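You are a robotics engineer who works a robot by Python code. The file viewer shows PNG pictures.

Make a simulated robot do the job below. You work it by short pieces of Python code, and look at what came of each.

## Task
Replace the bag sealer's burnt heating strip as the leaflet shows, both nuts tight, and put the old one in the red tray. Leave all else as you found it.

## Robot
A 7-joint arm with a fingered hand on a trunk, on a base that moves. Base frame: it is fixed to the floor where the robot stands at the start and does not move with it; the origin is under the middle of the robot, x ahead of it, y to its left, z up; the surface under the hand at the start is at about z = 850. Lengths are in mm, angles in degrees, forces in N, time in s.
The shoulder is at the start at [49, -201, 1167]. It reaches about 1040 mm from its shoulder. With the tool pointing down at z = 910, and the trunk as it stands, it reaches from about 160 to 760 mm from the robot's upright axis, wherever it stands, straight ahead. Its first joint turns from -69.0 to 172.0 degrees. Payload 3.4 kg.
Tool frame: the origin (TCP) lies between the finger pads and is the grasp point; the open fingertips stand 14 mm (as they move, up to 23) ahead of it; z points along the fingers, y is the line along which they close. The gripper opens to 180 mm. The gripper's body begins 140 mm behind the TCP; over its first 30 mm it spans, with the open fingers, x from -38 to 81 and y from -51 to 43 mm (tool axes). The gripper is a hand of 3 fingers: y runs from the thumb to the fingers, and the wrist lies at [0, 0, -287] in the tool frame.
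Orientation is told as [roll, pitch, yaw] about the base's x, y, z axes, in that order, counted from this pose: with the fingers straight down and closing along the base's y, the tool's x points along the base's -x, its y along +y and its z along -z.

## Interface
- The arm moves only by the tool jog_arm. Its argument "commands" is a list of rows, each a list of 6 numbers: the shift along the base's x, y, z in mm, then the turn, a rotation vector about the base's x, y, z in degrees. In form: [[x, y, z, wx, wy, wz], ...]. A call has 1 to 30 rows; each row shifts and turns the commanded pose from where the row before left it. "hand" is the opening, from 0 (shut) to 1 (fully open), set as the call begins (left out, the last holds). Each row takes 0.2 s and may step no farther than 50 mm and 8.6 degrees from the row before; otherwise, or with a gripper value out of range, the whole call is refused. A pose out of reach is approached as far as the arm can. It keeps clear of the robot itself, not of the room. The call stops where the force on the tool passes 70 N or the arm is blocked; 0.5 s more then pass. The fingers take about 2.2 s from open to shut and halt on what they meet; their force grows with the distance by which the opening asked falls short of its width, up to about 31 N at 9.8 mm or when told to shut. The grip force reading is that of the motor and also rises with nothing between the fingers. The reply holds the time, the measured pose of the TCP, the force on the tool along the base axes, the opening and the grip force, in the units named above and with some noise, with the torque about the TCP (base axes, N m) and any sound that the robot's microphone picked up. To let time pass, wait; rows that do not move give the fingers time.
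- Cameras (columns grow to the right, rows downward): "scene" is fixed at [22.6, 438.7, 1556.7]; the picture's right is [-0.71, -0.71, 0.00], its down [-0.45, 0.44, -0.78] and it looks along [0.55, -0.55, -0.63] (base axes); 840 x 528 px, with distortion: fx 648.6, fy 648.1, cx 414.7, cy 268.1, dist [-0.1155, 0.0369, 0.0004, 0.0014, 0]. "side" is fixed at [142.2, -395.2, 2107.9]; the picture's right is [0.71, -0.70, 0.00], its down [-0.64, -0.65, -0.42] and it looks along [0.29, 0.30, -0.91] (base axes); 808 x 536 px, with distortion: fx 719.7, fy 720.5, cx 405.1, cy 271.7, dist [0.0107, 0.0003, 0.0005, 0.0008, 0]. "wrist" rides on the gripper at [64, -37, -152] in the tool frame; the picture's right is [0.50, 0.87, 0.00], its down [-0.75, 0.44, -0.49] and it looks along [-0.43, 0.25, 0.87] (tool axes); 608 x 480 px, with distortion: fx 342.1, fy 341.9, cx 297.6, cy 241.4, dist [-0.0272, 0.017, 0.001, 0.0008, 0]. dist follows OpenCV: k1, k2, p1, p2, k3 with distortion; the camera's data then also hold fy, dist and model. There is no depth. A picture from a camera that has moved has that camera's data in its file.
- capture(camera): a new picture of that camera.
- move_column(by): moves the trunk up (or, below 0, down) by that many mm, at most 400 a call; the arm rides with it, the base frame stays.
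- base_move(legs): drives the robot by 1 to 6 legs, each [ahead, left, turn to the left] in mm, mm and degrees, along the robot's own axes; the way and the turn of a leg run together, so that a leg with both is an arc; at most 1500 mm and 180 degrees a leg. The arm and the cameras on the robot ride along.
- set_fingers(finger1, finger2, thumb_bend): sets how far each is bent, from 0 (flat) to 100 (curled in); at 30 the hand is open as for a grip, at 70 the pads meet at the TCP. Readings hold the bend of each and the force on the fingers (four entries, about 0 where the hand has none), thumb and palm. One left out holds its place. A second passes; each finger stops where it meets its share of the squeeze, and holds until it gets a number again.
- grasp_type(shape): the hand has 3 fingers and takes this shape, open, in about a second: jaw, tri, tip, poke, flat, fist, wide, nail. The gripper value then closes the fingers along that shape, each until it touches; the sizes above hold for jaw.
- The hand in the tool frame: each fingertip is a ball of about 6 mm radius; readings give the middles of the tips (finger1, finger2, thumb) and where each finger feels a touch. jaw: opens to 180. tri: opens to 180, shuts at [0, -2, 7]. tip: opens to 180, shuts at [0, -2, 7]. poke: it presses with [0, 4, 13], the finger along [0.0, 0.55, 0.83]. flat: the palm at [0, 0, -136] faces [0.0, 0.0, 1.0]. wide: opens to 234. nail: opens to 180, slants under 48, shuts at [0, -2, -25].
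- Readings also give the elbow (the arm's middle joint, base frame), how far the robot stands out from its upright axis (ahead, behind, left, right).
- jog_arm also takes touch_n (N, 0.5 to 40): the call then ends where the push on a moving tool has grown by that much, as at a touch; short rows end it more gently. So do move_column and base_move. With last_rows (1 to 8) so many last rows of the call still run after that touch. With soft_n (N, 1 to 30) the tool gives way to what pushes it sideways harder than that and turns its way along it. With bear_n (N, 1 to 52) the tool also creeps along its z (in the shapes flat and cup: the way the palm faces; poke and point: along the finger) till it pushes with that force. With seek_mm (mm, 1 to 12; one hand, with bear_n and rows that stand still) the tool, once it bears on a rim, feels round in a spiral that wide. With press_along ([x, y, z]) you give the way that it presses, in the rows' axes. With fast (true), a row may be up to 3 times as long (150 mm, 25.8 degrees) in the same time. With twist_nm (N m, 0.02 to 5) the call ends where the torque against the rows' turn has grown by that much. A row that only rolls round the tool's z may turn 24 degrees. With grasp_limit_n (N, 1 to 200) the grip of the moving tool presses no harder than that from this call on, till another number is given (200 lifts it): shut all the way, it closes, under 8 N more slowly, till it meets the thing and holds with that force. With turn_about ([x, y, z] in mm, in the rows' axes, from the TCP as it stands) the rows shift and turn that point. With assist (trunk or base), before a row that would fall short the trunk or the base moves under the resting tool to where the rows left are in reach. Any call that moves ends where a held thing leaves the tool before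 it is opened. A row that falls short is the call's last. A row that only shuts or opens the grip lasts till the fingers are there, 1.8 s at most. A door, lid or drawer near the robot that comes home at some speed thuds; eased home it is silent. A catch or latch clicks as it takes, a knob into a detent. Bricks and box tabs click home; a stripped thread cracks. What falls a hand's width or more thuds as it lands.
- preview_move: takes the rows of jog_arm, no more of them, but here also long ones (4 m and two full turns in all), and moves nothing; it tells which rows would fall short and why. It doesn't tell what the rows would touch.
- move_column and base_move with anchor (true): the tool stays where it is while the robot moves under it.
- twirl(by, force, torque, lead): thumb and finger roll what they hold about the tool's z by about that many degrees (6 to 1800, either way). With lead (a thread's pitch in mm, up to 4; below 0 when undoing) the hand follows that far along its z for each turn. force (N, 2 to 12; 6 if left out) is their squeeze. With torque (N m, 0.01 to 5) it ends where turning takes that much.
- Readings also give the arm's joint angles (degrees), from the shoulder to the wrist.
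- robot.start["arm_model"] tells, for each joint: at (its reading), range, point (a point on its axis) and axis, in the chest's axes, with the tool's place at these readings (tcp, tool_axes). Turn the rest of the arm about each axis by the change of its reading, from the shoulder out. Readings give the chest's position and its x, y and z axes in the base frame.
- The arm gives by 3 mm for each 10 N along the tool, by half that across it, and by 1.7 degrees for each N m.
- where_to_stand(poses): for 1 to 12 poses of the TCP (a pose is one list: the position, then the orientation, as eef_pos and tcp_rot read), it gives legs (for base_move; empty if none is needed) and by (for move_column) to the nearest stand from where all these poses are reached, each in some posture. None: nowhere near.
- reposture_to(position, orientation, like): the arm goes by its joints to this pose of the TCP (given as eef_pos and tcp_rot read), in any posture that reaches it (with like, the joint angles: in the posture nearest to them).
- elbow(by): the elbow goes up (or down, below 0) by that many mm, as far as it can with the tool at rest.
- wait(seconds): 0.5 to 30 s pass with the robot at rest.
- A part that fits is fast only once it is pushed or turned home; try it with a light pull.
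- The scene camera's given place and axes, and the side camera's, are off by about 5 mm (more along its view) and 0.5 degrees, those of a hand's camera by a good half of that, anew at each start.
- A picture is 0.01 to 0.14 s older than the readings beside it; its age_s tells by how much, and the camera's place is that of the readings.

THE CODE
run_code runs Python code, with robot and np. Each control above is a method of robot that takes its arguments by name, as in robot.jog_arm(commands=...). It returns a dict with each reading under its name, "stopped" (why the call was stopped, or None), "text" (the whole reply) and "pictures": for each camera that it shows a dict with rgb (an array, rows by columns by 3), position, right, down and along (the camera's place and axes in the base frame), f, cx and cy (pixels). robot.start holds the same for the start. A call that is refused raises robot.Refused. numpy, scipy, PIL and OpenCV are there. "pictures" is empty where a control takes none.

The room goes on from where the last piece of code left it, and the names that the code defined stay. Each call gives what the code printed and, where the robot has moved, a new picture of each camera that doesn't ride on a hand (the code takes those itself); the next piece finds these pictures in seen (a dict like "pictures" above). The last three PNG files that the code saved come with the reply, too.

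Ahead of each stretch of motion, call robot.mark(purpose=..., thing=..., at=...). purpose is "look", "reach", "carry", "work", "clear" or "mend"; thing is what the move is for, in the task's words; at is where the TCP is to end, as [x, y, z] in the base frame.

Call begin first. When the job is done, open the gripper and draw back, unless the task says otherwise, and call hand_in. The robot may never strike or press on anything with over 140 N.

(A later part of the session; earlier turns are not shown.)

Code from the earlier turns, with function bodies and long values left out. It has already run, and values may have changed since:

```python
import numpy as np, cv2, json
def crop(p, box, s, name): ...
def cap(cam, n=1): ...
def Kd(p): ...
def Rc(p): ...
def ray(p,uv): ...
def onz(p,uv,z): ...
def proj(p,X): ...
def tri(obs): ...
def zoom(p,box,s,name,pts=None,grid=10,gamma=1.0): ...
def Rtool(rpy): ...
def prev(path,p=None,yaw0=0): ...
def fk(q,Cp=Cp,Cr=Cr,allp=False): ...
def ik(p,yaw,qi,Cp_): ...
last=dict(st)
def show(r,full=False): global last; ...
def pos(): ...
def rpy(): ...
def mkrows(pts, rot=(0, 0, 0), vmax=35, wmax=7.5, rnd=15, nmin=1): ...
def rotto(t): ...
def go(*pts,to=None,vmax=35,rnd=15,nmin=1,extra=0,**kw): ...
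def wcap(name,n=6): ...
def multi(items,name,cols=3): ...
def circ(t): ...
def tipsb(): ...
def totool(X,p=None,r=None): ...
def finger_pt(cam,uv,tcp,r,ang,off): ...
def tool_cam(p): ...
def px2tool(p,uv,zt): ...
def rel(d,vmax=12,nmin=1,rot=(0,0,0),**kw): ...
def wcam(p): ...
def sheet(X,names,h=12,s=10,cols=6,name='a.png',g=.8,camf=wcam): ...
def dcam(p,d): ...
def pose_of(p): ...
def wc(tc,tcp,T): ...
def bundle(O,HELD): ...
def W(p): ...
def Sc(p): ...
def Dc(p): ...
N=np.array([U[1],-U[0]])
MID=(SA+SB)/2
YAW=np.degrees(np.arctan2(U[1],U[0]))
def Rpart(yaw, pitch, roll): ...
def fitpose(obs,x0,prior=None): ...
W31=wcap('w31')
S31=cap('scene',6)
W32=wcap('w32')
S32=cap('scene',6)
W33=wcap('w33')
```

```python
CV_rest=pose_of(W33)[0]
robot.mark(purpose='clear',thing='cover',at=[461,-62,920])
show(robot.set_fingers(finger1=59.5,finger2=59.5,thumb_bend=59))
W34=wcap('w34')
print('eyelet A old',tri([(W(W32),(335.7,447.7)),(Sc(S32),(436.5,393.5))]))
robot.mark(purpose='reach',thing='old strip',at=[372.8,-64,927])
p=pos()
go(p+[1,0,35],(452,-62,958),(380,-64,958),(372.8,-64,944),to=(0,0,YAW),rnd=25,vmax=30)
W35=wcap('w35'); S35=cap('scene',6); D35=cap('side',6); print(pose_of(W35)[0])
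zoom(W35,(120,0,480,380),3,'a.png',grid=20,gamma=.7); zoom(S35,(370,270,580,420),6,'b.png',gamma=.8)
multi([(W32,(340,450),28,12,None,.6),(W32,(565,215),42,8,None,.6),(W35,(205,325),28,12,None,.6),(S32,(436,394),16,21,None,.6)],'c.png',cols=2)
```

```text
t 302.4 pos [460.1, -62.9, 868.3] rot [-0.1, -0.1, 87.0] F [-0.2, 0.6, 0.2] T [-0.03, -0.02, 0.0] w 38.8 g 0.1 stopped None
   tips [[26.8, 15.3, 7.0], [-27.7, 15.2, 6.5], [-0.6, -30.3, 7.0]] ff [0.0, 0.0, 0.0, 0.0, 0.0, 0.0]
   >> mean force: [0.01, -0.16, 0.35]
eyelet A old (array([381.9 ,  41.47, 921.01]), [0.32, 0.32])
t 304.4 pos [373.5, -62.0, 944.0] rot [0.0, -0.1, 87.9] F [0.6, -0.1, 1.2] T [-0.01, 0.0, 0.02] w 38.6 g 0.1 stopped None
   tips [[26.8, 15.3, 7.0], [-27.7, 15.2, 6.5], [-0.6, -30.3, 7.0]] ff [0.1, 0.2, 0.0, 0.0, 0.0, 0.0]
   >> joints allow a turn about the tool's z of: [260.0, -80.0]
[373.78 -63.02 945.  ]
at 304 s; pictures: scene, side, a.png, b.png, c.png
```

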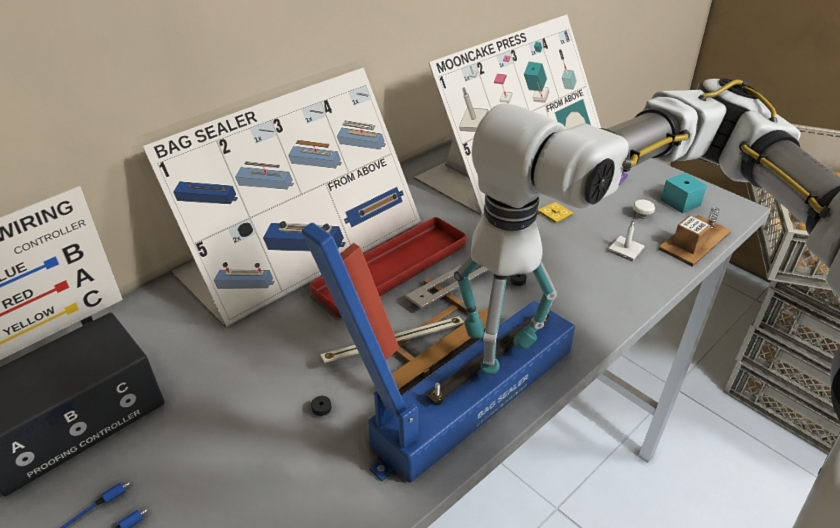

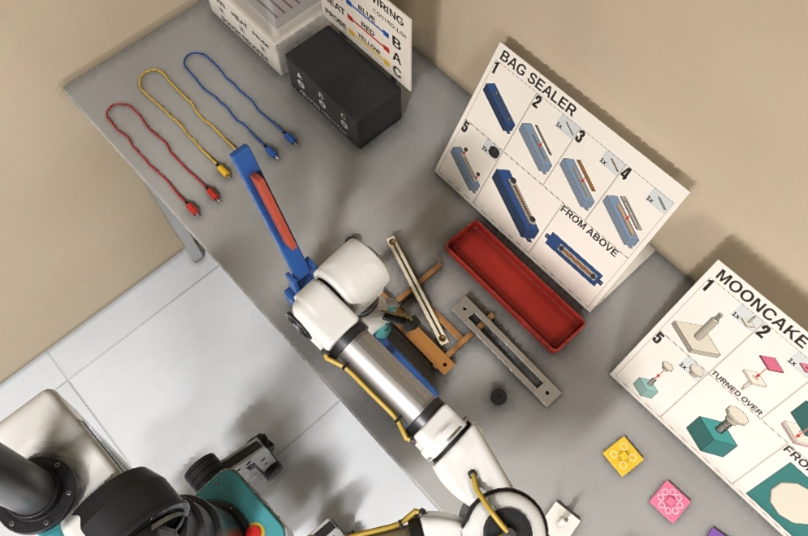

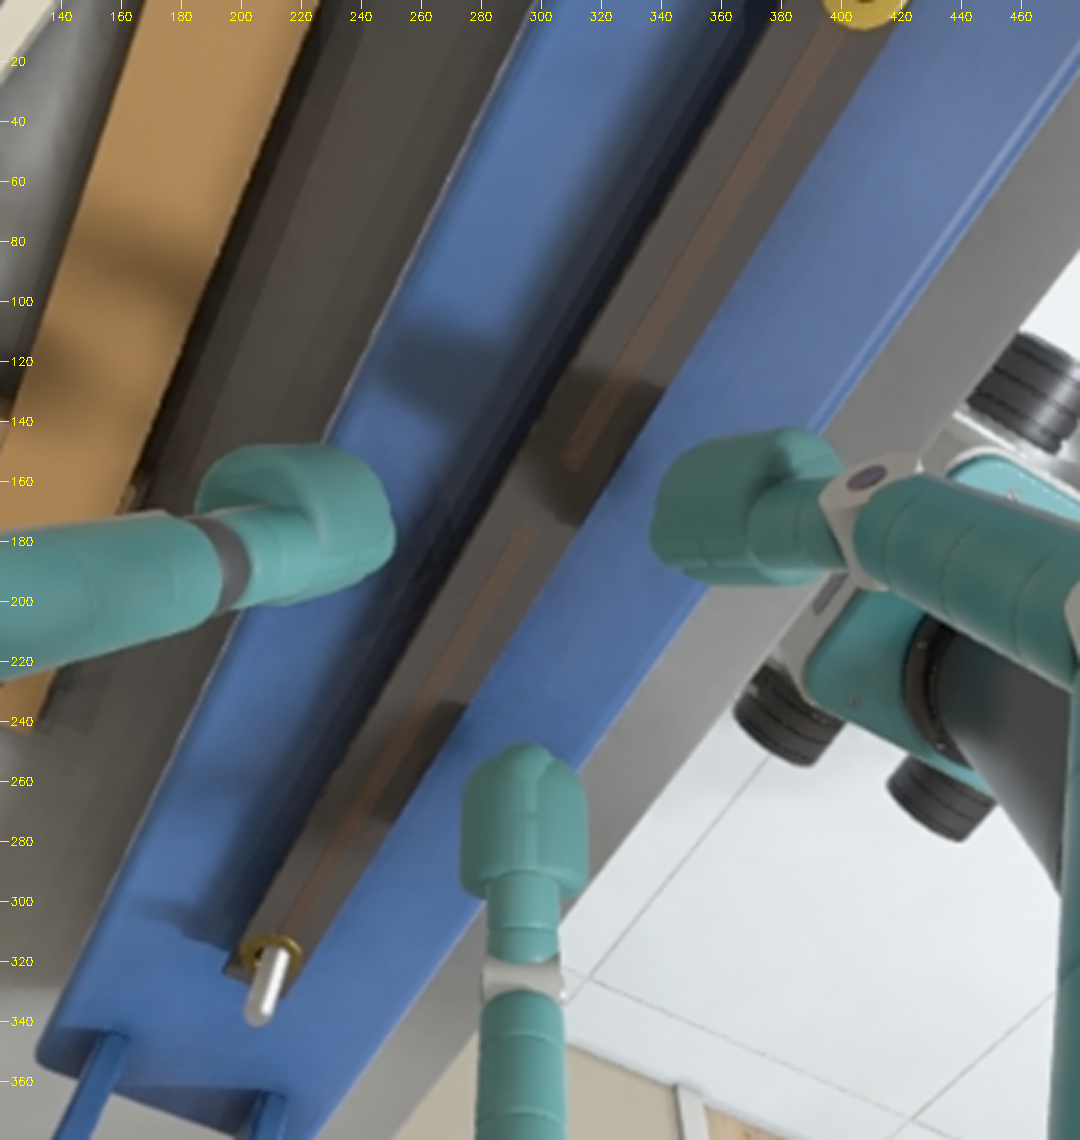

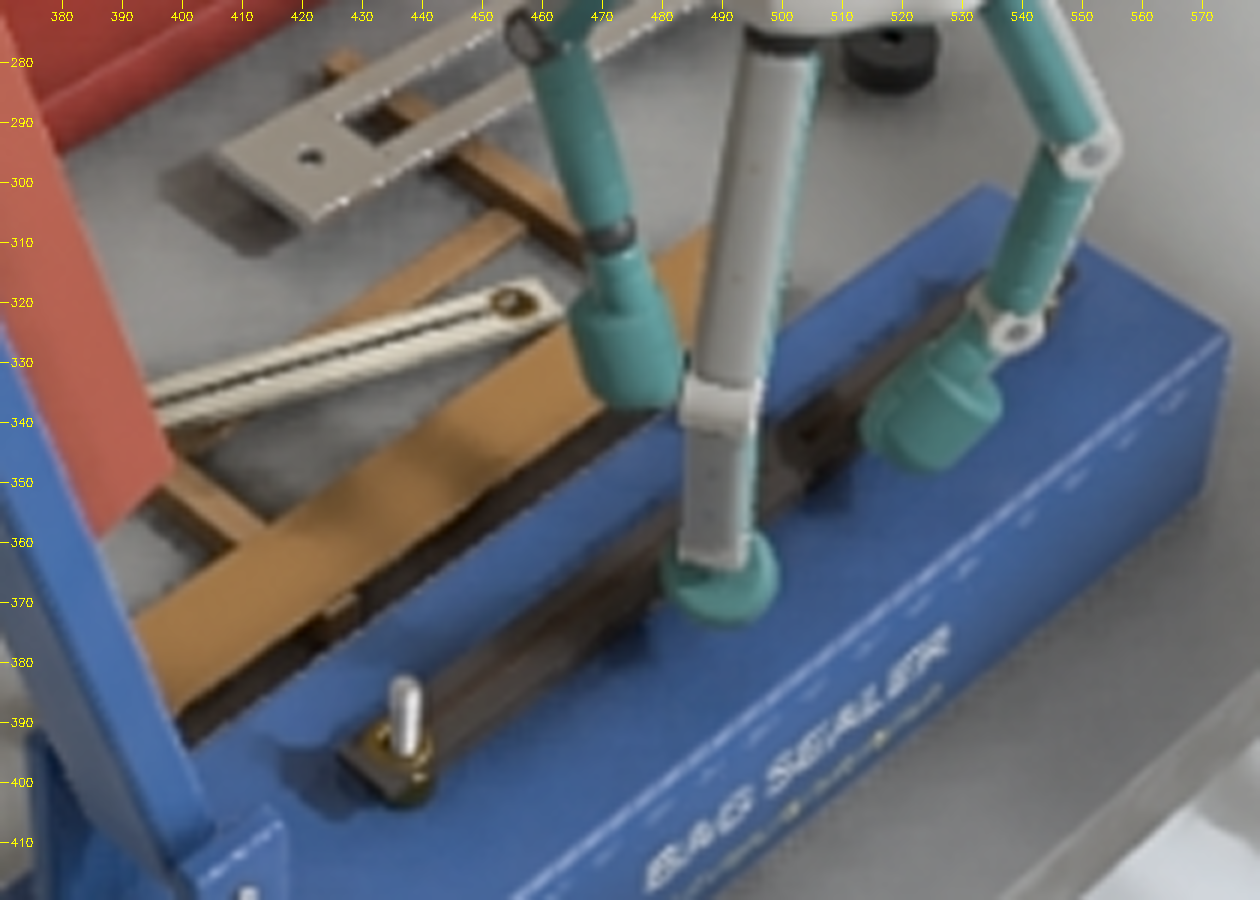

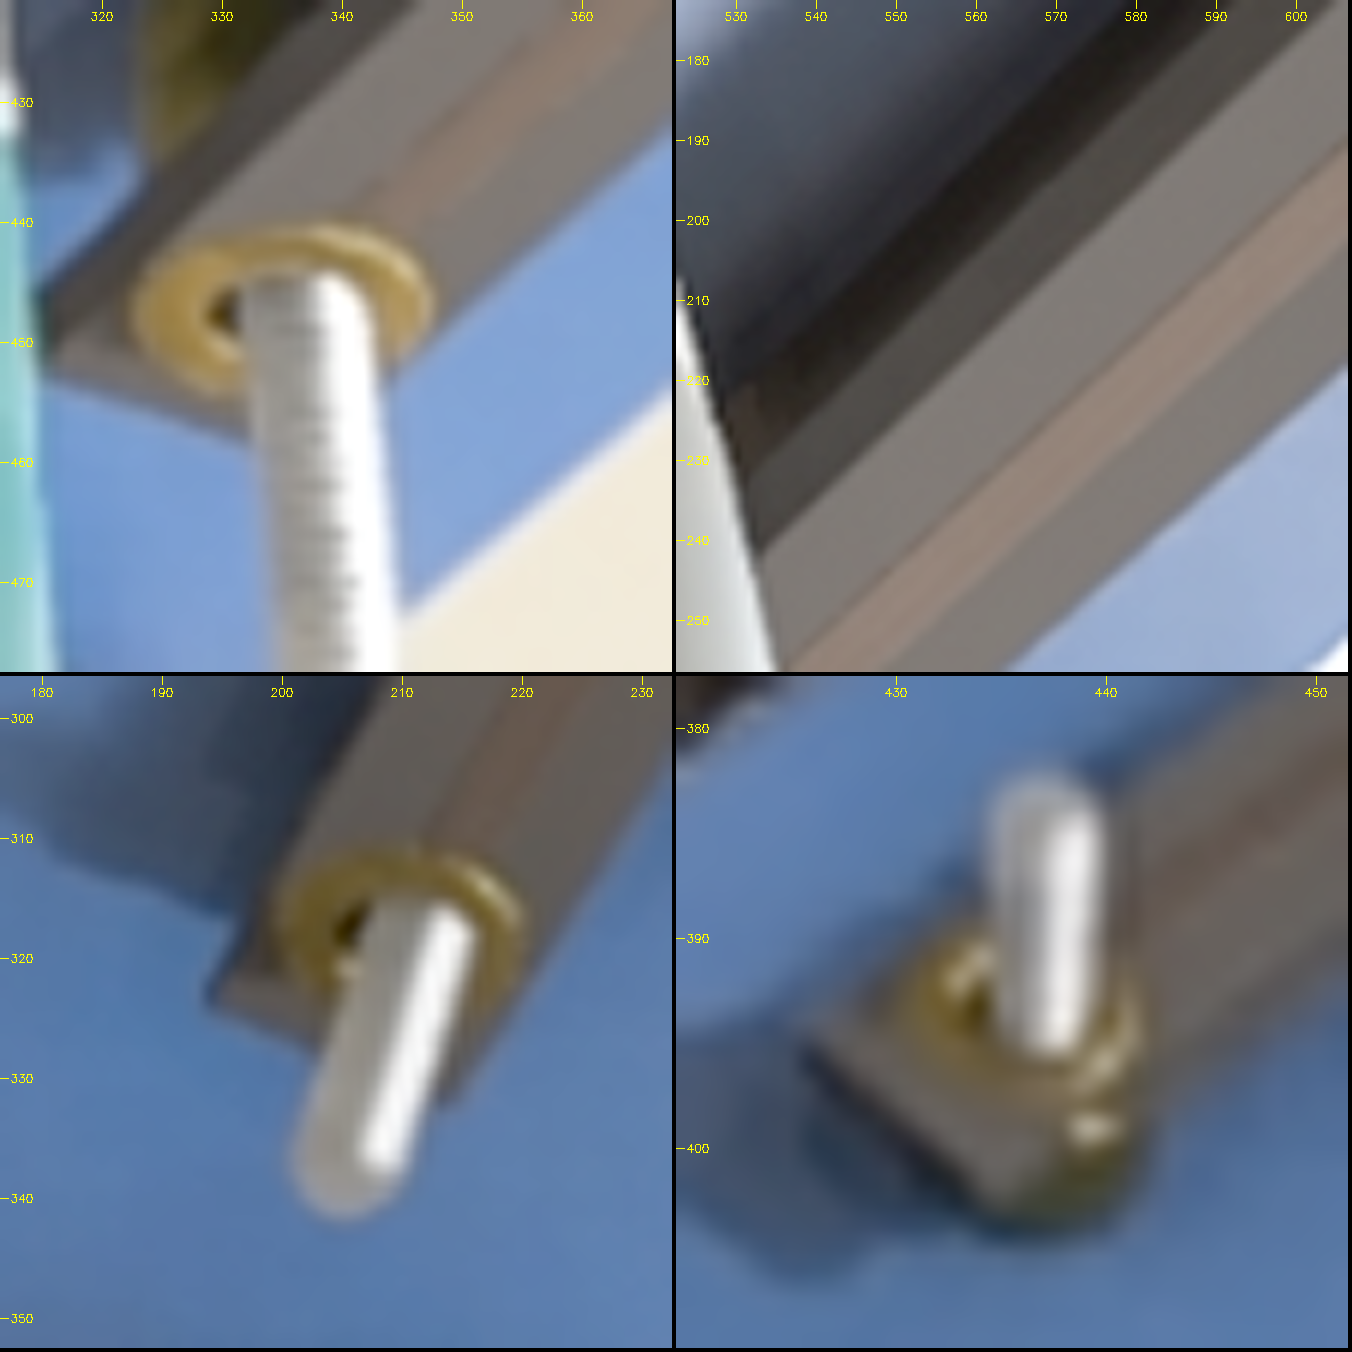

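```python
c32=W(W32); c=W(W35)
print(tri([(c32,(335.2,447.5)),(Sc(S32),(436,393.4)),(c,(210,318.6))]))
for z in (920.5,921.5):
    print(z,'top far/near',[(round(float((onz(c32,uv,z)[:2]-MID)@N),2)) for uv in [(533.3,241.3),(602.5,173),(564,256),(606,218)]])
    print('   w35',[(round(float((onz(c,uv,z)[:2]-MID)@N),2)) for uv in [(378.7,0),(422.5,10),(195.3,324),(214,332.3)]])
for z in (917,918,919): print(z,'bottom far',[(round(float((onz(c32,uv,z)[:2]-MID)@N),2)) for uv in [(532,230),(590,173)]])
print('stud A',onz(c,(205.4,338.5),940.5))
```

```text
(array([382.77,  41.76, 921.13]), [0.3, 0.6, 0.88])
920.5 top far/near [8.17, 8.64, -7.32, -7.17]
   w35 [10.29, -8.07, 8.48, -5.72]
921.5 top far/near [9.14, 9.61, -6.21, -6.06]
   w35 [10.41, -7.84, 8.61, -5.51]
917 bottom far [9.08, 9.02]
918 bottom far [10.02, 9.96]
919 bottom far [10.96, 10.9]
stud A [382.74  40.57 940.5 ]
at 304 s; pictures: none, as the robot has not moved
```

```python
rel([0.4,-1,927.4-945.0],touch_n=4)
W36=wcap('w36'); print(pose_of(W36)[0])
show(robot.set_fingers(finger1=66.7,finger2=66.7,thumb_bend=66.2)); print(last['bend'])
W37=wcap('w37'); S37=cap('scene',6); print(pose_of(W37)[0])
zoom(W37,(120,0,480,380),3,'a.png',grid=20,gamma=.7); zoom(S37,(410,290,580,420),7,'b.png',gamma=.8)
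```

```text
t 305.6 pos [372.2, -63.5, 927.6] rot [0.1, -0.1, 87.9] F [0.1, -0.5, -0.2] T [0.0, 0.0, 0.02] w 38.6 g 0.0 stopped None
   tips [[26.8, 15.3, 7.0], [-27.7, 15.2, 6.5], [-0.6, -30.3, 7.0]] ff [0.0, 0.0, 0.0, 0.0, 0.0, 0.0]
   >> joints allow a turn about the tool's z of: [260.0, -80.0]
[372.4  -64.28 927.36]
t 306.9 pos [372.2, -63.5, 927.5] rot [0.1, -0.1, 87.9] F [-0.2, 0.2, -0.6] T [0.01, 0.0, -0.01] w 17.1 g 0.5 stopped None
   tips [[15.9, 9.2, 7.2], [-14.6, 8.4, 7.4], [0.2, -18.9, 7.6]] ff [0.1, 0.4, 0.0, 0.0, 0.5, 0.1]
   >> mean force: [-0.17, 0.02, -0.16]
   >> touch: [-, [-15.3, 3.1, 7.0], [-0.9, -12.3, 7.5]]
[65.0, 65.0, 65.0]
[372.38 -64.26 927.31]
at 307 s; pictures: scene, side, a.png, b.png
```

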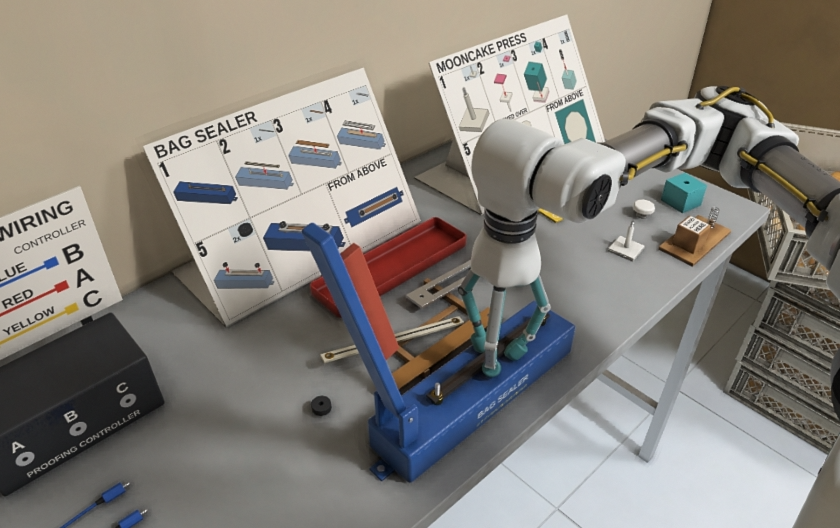

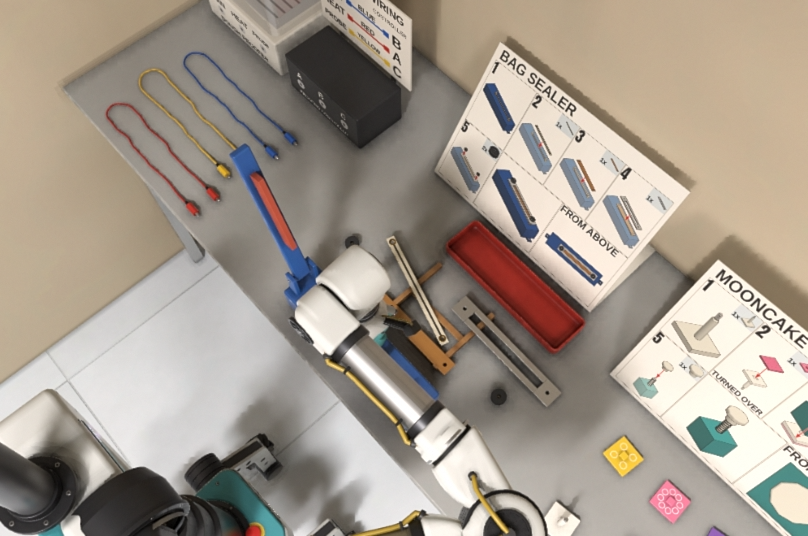

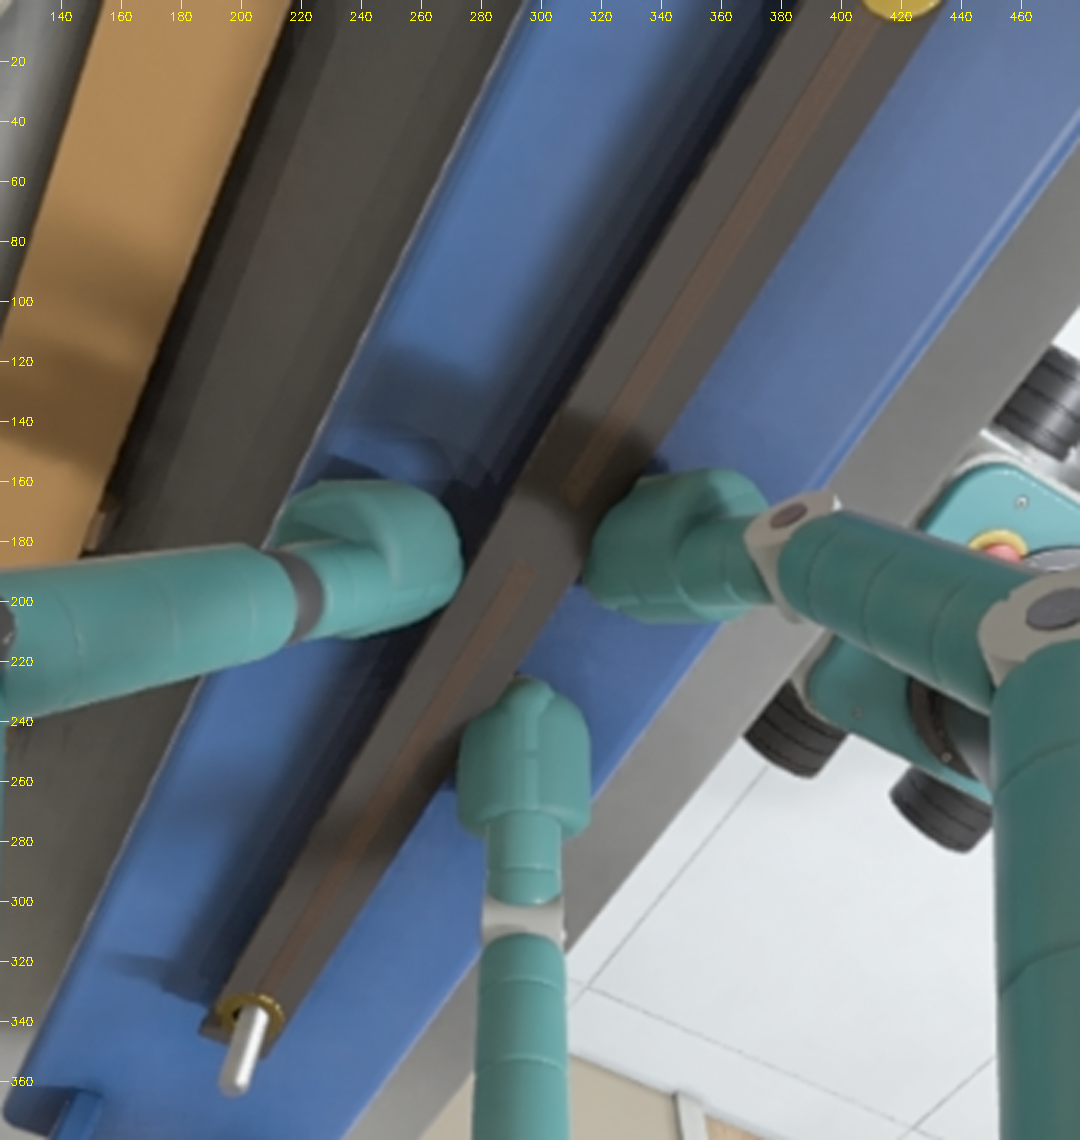

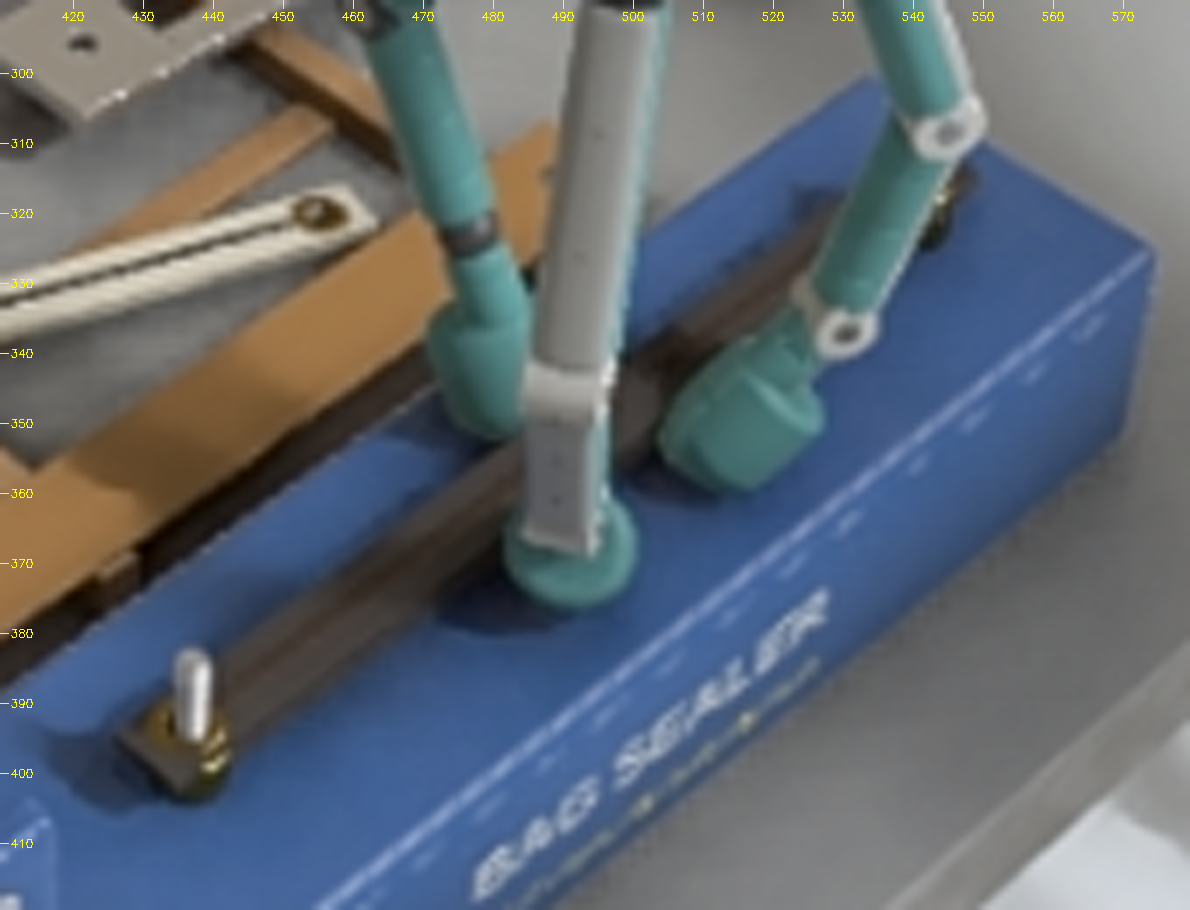

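```python
show(robot.wait(seconds=0.8)); print(last['bend'])
ff=last['finger forces']
if min(ff[0],ff[1])>0.9 and ff[4]>1.5:
    robot.mark(purpose='carry',thing='old strip',at=[662,-152,867])
    show(robot.jog_arm(commands=[[0,0,1.5,0,0,0],[0,0,3,0,0,0]]+[[0,0,4.5,0,0,0]]*6,touch_n=4))
W38=wcap('w38'); S38=cap('scene',6); print(pose_of(W38)[0])
zoom(W38,(120,0,480,380),3,'a.png',grid=20,gamma=.7); zoom(S38,(410,270,580,420),7,'b.png',gamma=.8)
```

```text
t 307.7 pos [372.2, -63.5, 927.6] rot [0.1, -0.1, 87.9] F [-0.1, -0.3, -0.1] T [-0.01, -0.02, 0.0] w 13.9 g 3.8 stopped None
   tips [[13.5, 7.6, 7.8], [-13.6, 7.9, 7.7], [0.5, -17.8, 8.3]] ff [1.9, 1.9, 0.0, 0.0, 3.6, 0.0]
   >> mean force: [0.01, 0.17, 0.23]
   >> touch: [[12.7, 2.3, 7.9], [-13.7, 3.6, 7.0], [0.1, -12.9, 7.7]]
[66.0, 66.0, 66.0]
t 309.7 pos [373.8, -64.4, 956.8] rot [0.1, -0.1, 87.9] F [0.0, -0.3, -0.4] T [-0.02, -0.01, -0.01] w 13.3 g 3.1 stopped None
   tips [[12.9, 8.6, 7.5], [-13.6, 7.9, 7.7], [0.5, -17.8, 8.3]] ff [1.8, 1.8, 0.0, 0.0, 3.6, 0.0]
   >> touch: [[13.8, 2.9, 7.7], [-13.3, 3.1, 8.7], [0.2, -12.5, 8.0]]
   >> joints allow a turn about the tool's z of: [260.0, -80.0]
[373.63 -64.42 957.87]
at 310 s; pictures: scene, side, a.png, b.png
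```

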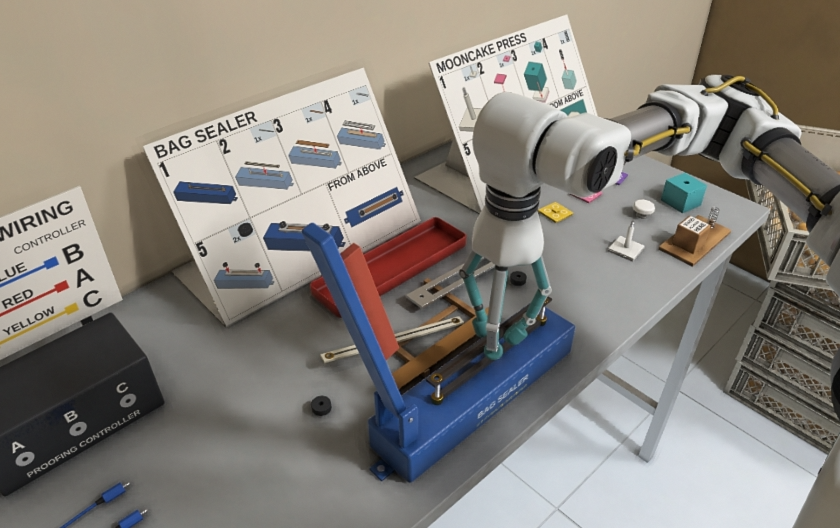

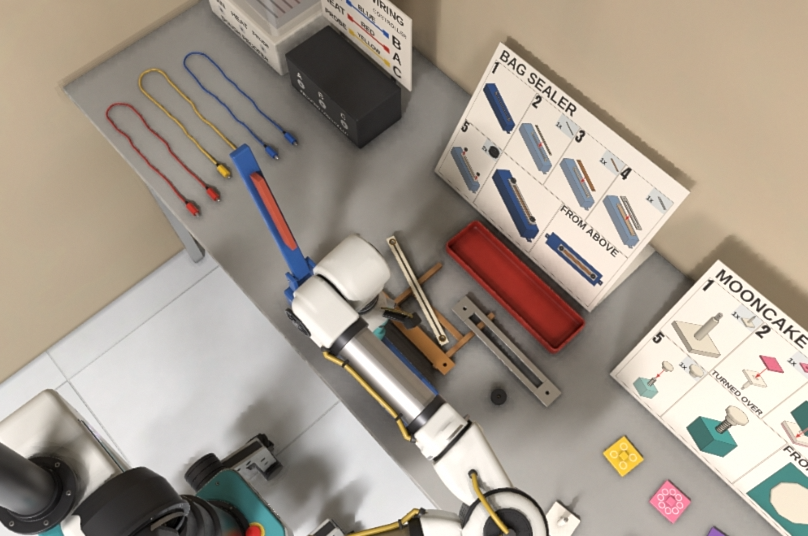

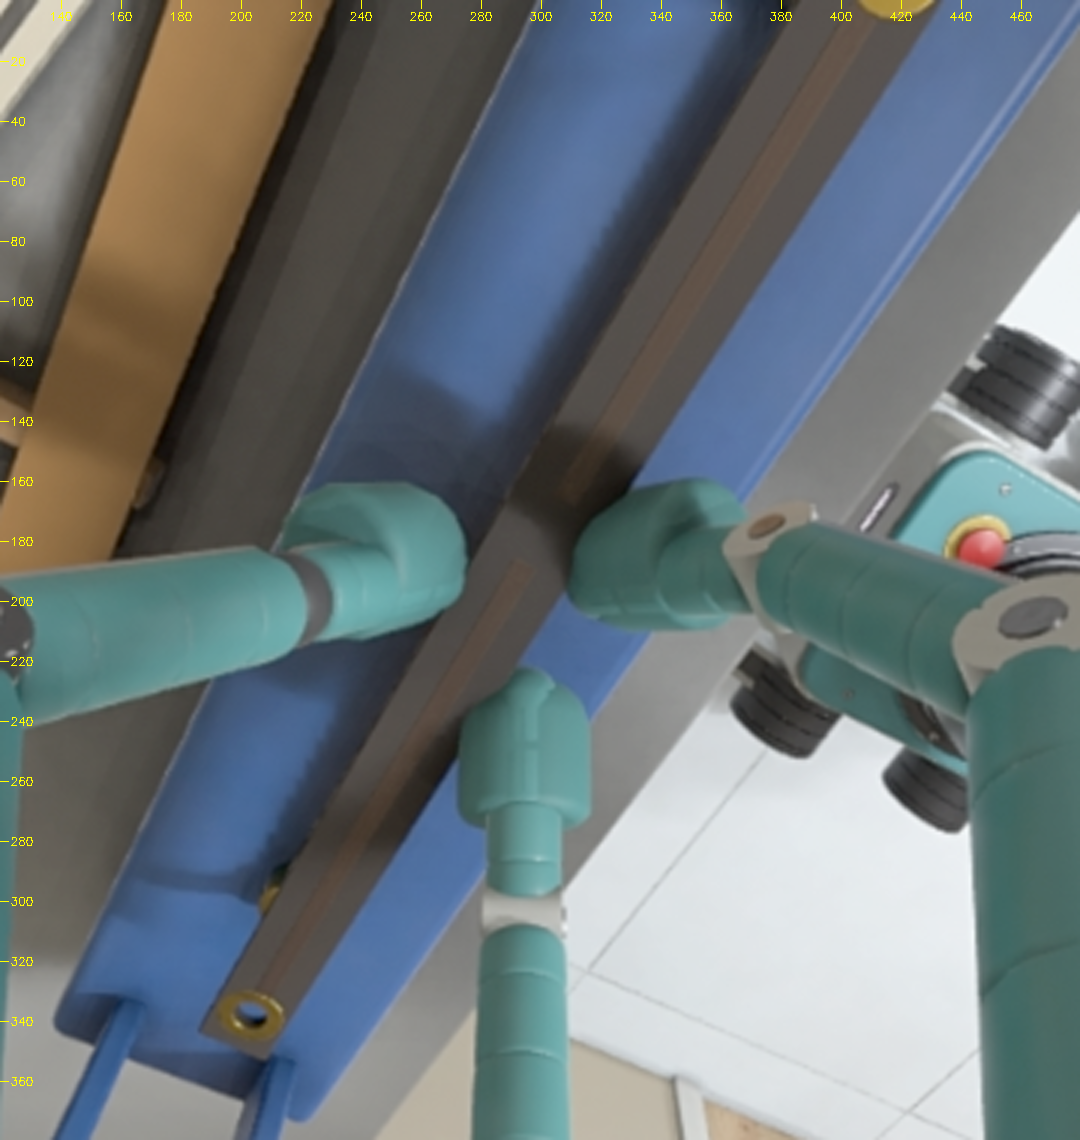

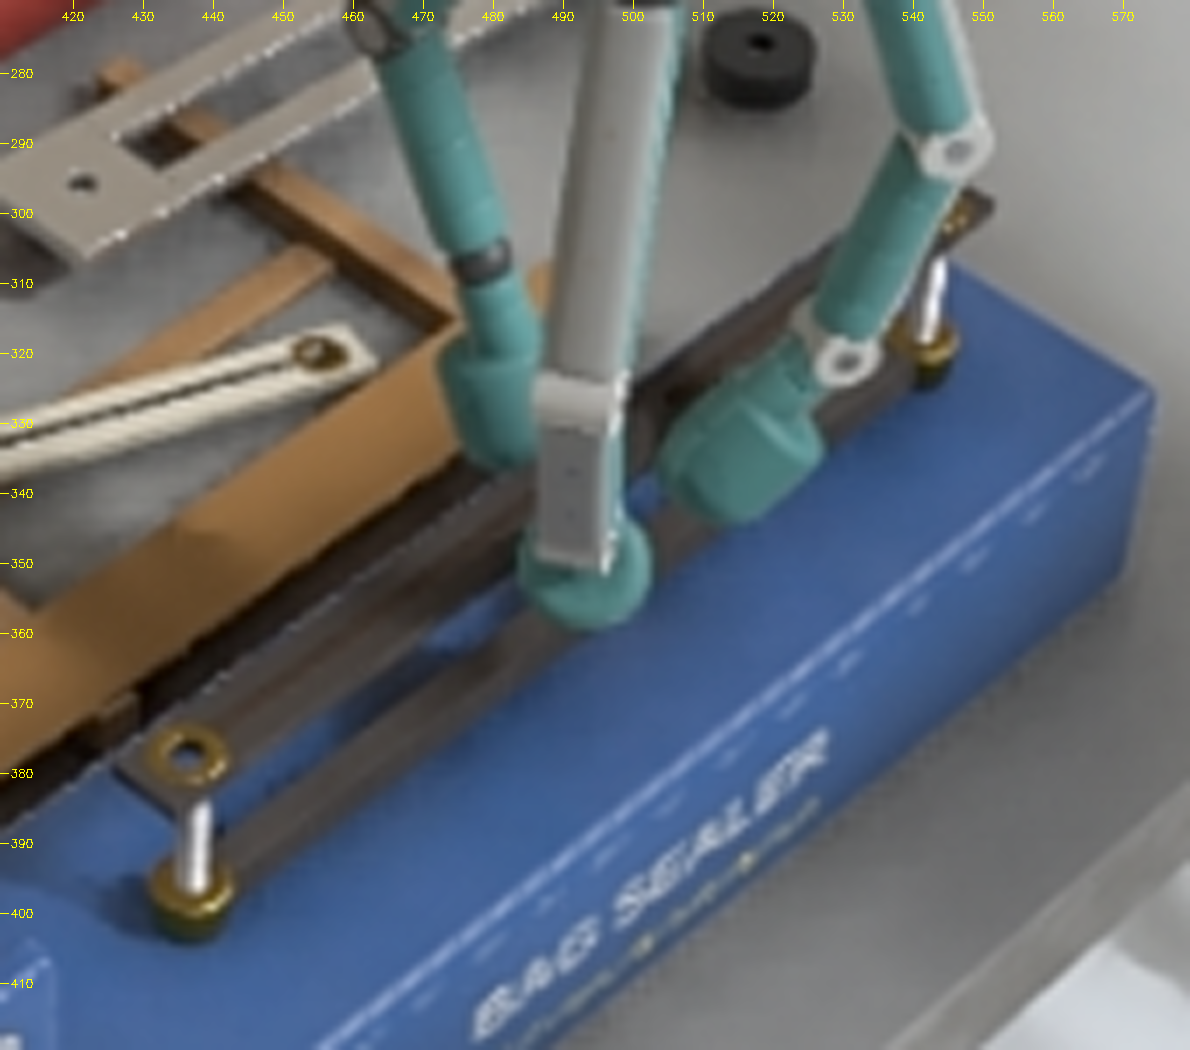

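```python
D38=cap('side',6)
cs=Sc(S38); cd=Dc(D38)
cor=[tri([(cs,(434.5,217)),(cd,(584.5,323))])[0],tri([(cs,(466,235)),(cd,(553.5,352.5))])[0],tri([(cs,(309.5,284.5)),(cd,(475.5,220.5))])[0],onz(cd,(445.5,248.5),870)]
print(cor,np.mean(cor,0))
print([onz(cd,uv,870) for uv in [(584.5,323),(553.5,352.5),(475.5,220.5),(445.5,248.5)]])
tc=np.mean([onz(cd,uv,870) for uv in [(584.5,323),(553.5,352.5),(475.5,220.5),(445.5,248.5)]],0); print(tc)
go((420,-75,968),(640,-145,950),(tc[0]-6,tc[1],920),(tc[0]-6,tc[1],890),to=(0,0,87.8),rnd=40,vmax=32)
W39=wcap('w39'); S39=cap('scene',6); D39=cap('side',6); print(pose_of(W39)[0],last['joint angles'])
zoom(W39,(0,0,608,480),2,'a.png',grid=50)
```

```text
[array([ 699.85, -294.1 ,  871.88]), array([ 617.54, -290.53,  873.84]), array([714.4 , -10.39, 870.7 ]), array([629.6 , -11.13, 870.  ])] [ 665.35 -151.54  871.61]
[array([ 699.75, -294.34,  870.  ]), array([ 616.8 , -291.08,  870.  ]), array([714.78, -10.14, 870.  ]), array([629.6 , -11.13, 870.  ])]
[ 665.23 -151.67  870.  ]
t 312.7 pos [658.6, -152.6, 890.8] rot [0.2, 0.1, 87.9] F [-0.2, -1.3, -0.9] T [0.01, 0.03, 0.0] w 13.2 g 4.0 stopped None
   tips [[12.9, 8.6, 7.5], [-13.6, 7.9, 7.7], [0.5, -17.8, 8.3]] ff [1.8, 1.8, 0.0, 0.1, 3.6, 0.0]
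   >> touch: [[13.2, 3.2, 7.7], [-12.2, 2.8, 8.7], [-0.6, -12.7, 7.5]]
   >> joints allow a turn about the tool's z of: [310.0, -30.0]
[ 658.44 -152.7   891.39] [93.7, 21.9, -83.9, 64.6, 85.9, -94.3, -135.5]
at 313 s; pictures: scene, side, a.png
```

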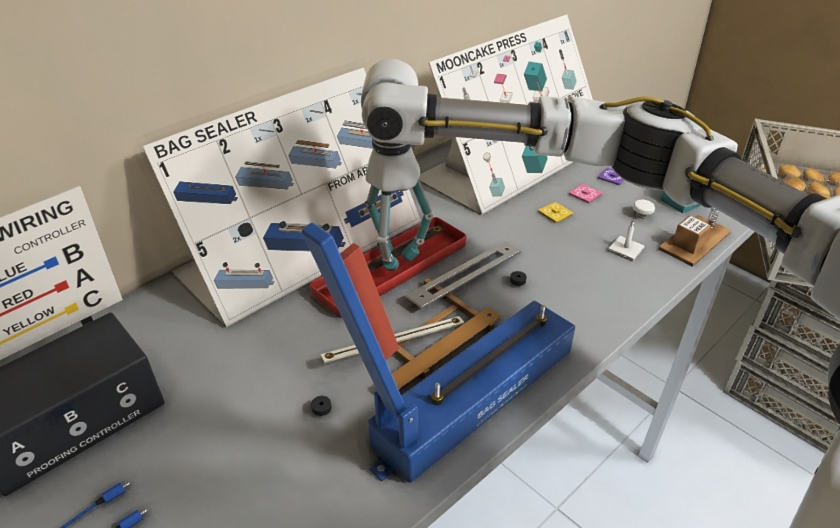

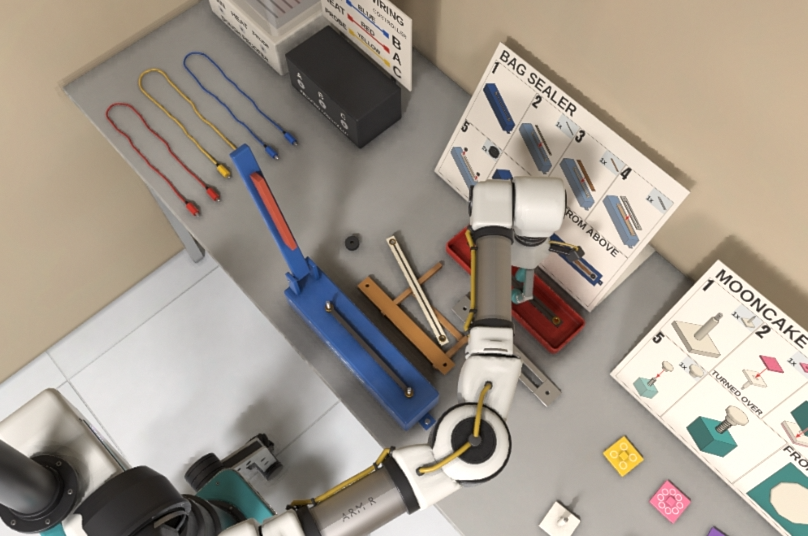

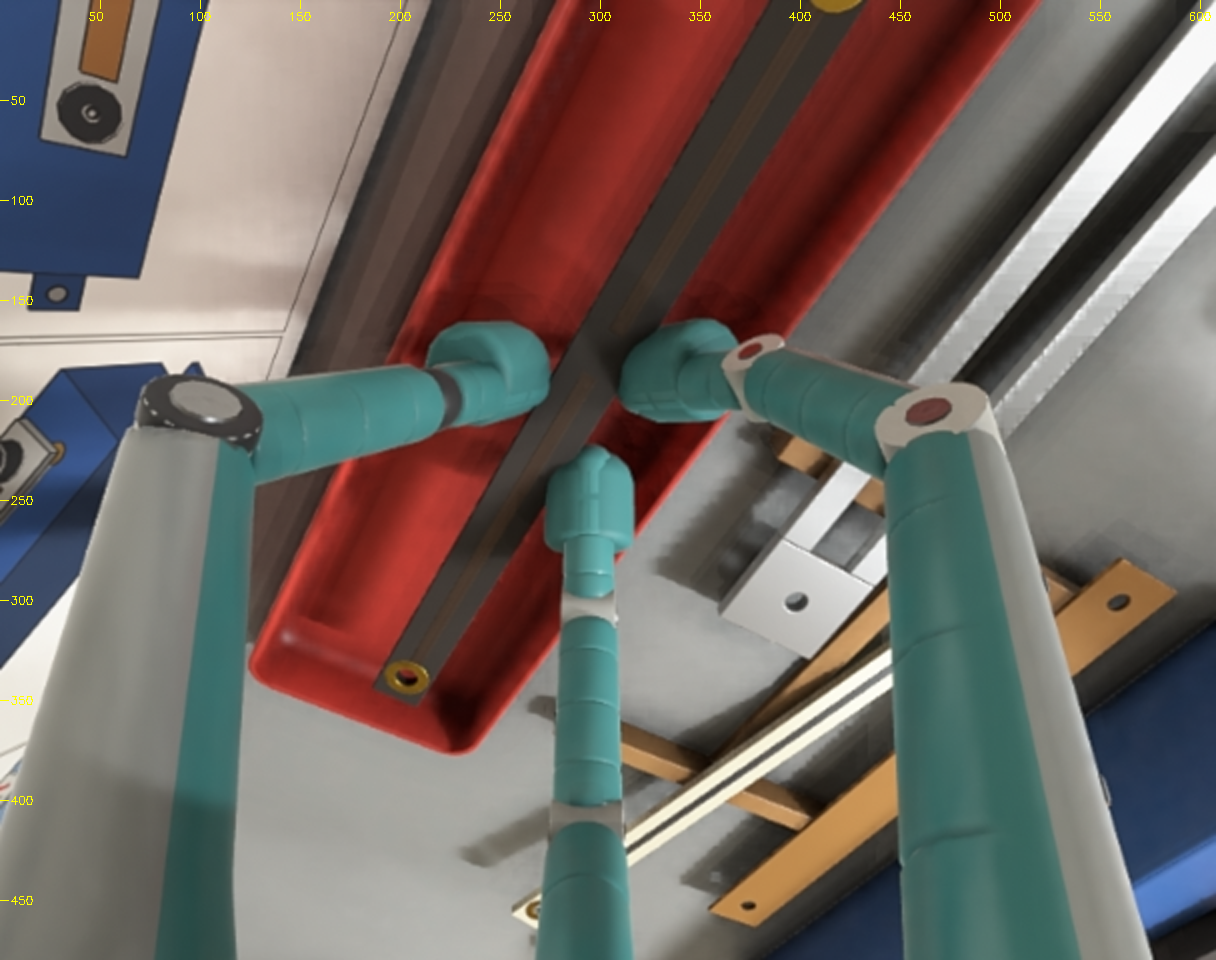

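```python
show(robot.jog_arm(commands=[[0,0,-5,0,0,0]]*3+[[0,0,-3,0,0,0],[0,0,-2,0,0,0],[0,0,-2,0,0,0],[0,0,-1.5,0,0,0],[0,0,-1,0,0,0]],touch_n=2.5))
robot.mark(purpose='clear',thing='old strip',at=[658,-152,915])
show(robot.set_fingers(finger1=61.8,finger2=61.8,thumb_bend=62.3))
W40=wcap('w40'); print(pose_of(W40)[0])
zoom(W40,(0,0,608,480),2,'a.png',grid=50)
print('nutB on table',tri([(Sc(S39),(518.3,275.7)),(Dc(D39),(499.3,394.7))]))
D40=cap('side',6);S40=cap('scene',6)
multi([(S39,(518,278),14,20,None,.6),(D39,(499,395),14,20,None,.6),(S39,(321,405),14,20,None,.6),(D39,(352,241),14,20,None,.6)],'b.png',cols=2)
```

```text
t 314.9 pos [658.7, -151.5, 869.0] rot [0.1, 0.1, 87.9] F [-0.3, -1.0, 0.5] T [-0.02, -0.05, -0.02] w 14.6 g 2.9 stopped stopped in row 8: the force on the tool changed by as much as was asked; the commanded pose now lies on the row's line, as far along as the tool got
   tips [[13.8, 8.5, 7.5], [-14.3, 7.6, 8.0], [0.0, -18.3, 8.4]] ff [1.2, 1.2, 0.0, 0.0, 3.3, 0.0]
   >> touch: [[13.3, 2.8, 7.4], [-13.8, 3.5, 8.5], [-0.1, -14.6, 10.3]]
   >> joints allow a turn about the tool's z of: [310.0, -30.0]
   >> stopped in row 8: the force on the tool changed by as much as was asked; the commanded pose now lies on the row's line, as far along as the tool got
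t 316.1 pos [658.8, -151.3, 868.8] rot [0.2, 0.1, 87.9] F [0.1, -0.4, -1.3] T [-0.06, -0.04, 0.0] w 29.4 g 0.1 stopped None
   tips [[22.3, 12.5, 6.9], [-22.7, 13.4, 6.9], [0.7, -25.0, 7.0]] ff [0.1, 0.0, 0.1, 0.0, 0.0, 0.0]
   >> mean force: [-0.21, -0.04, -0.11]
[ 659.27 -151.88  869.26]
nutB on table (array([ 490.71, -274.53,  865.29]), [1.54, 1.54])
at 316 s; pictures: scene, side, a.png, b.png
```

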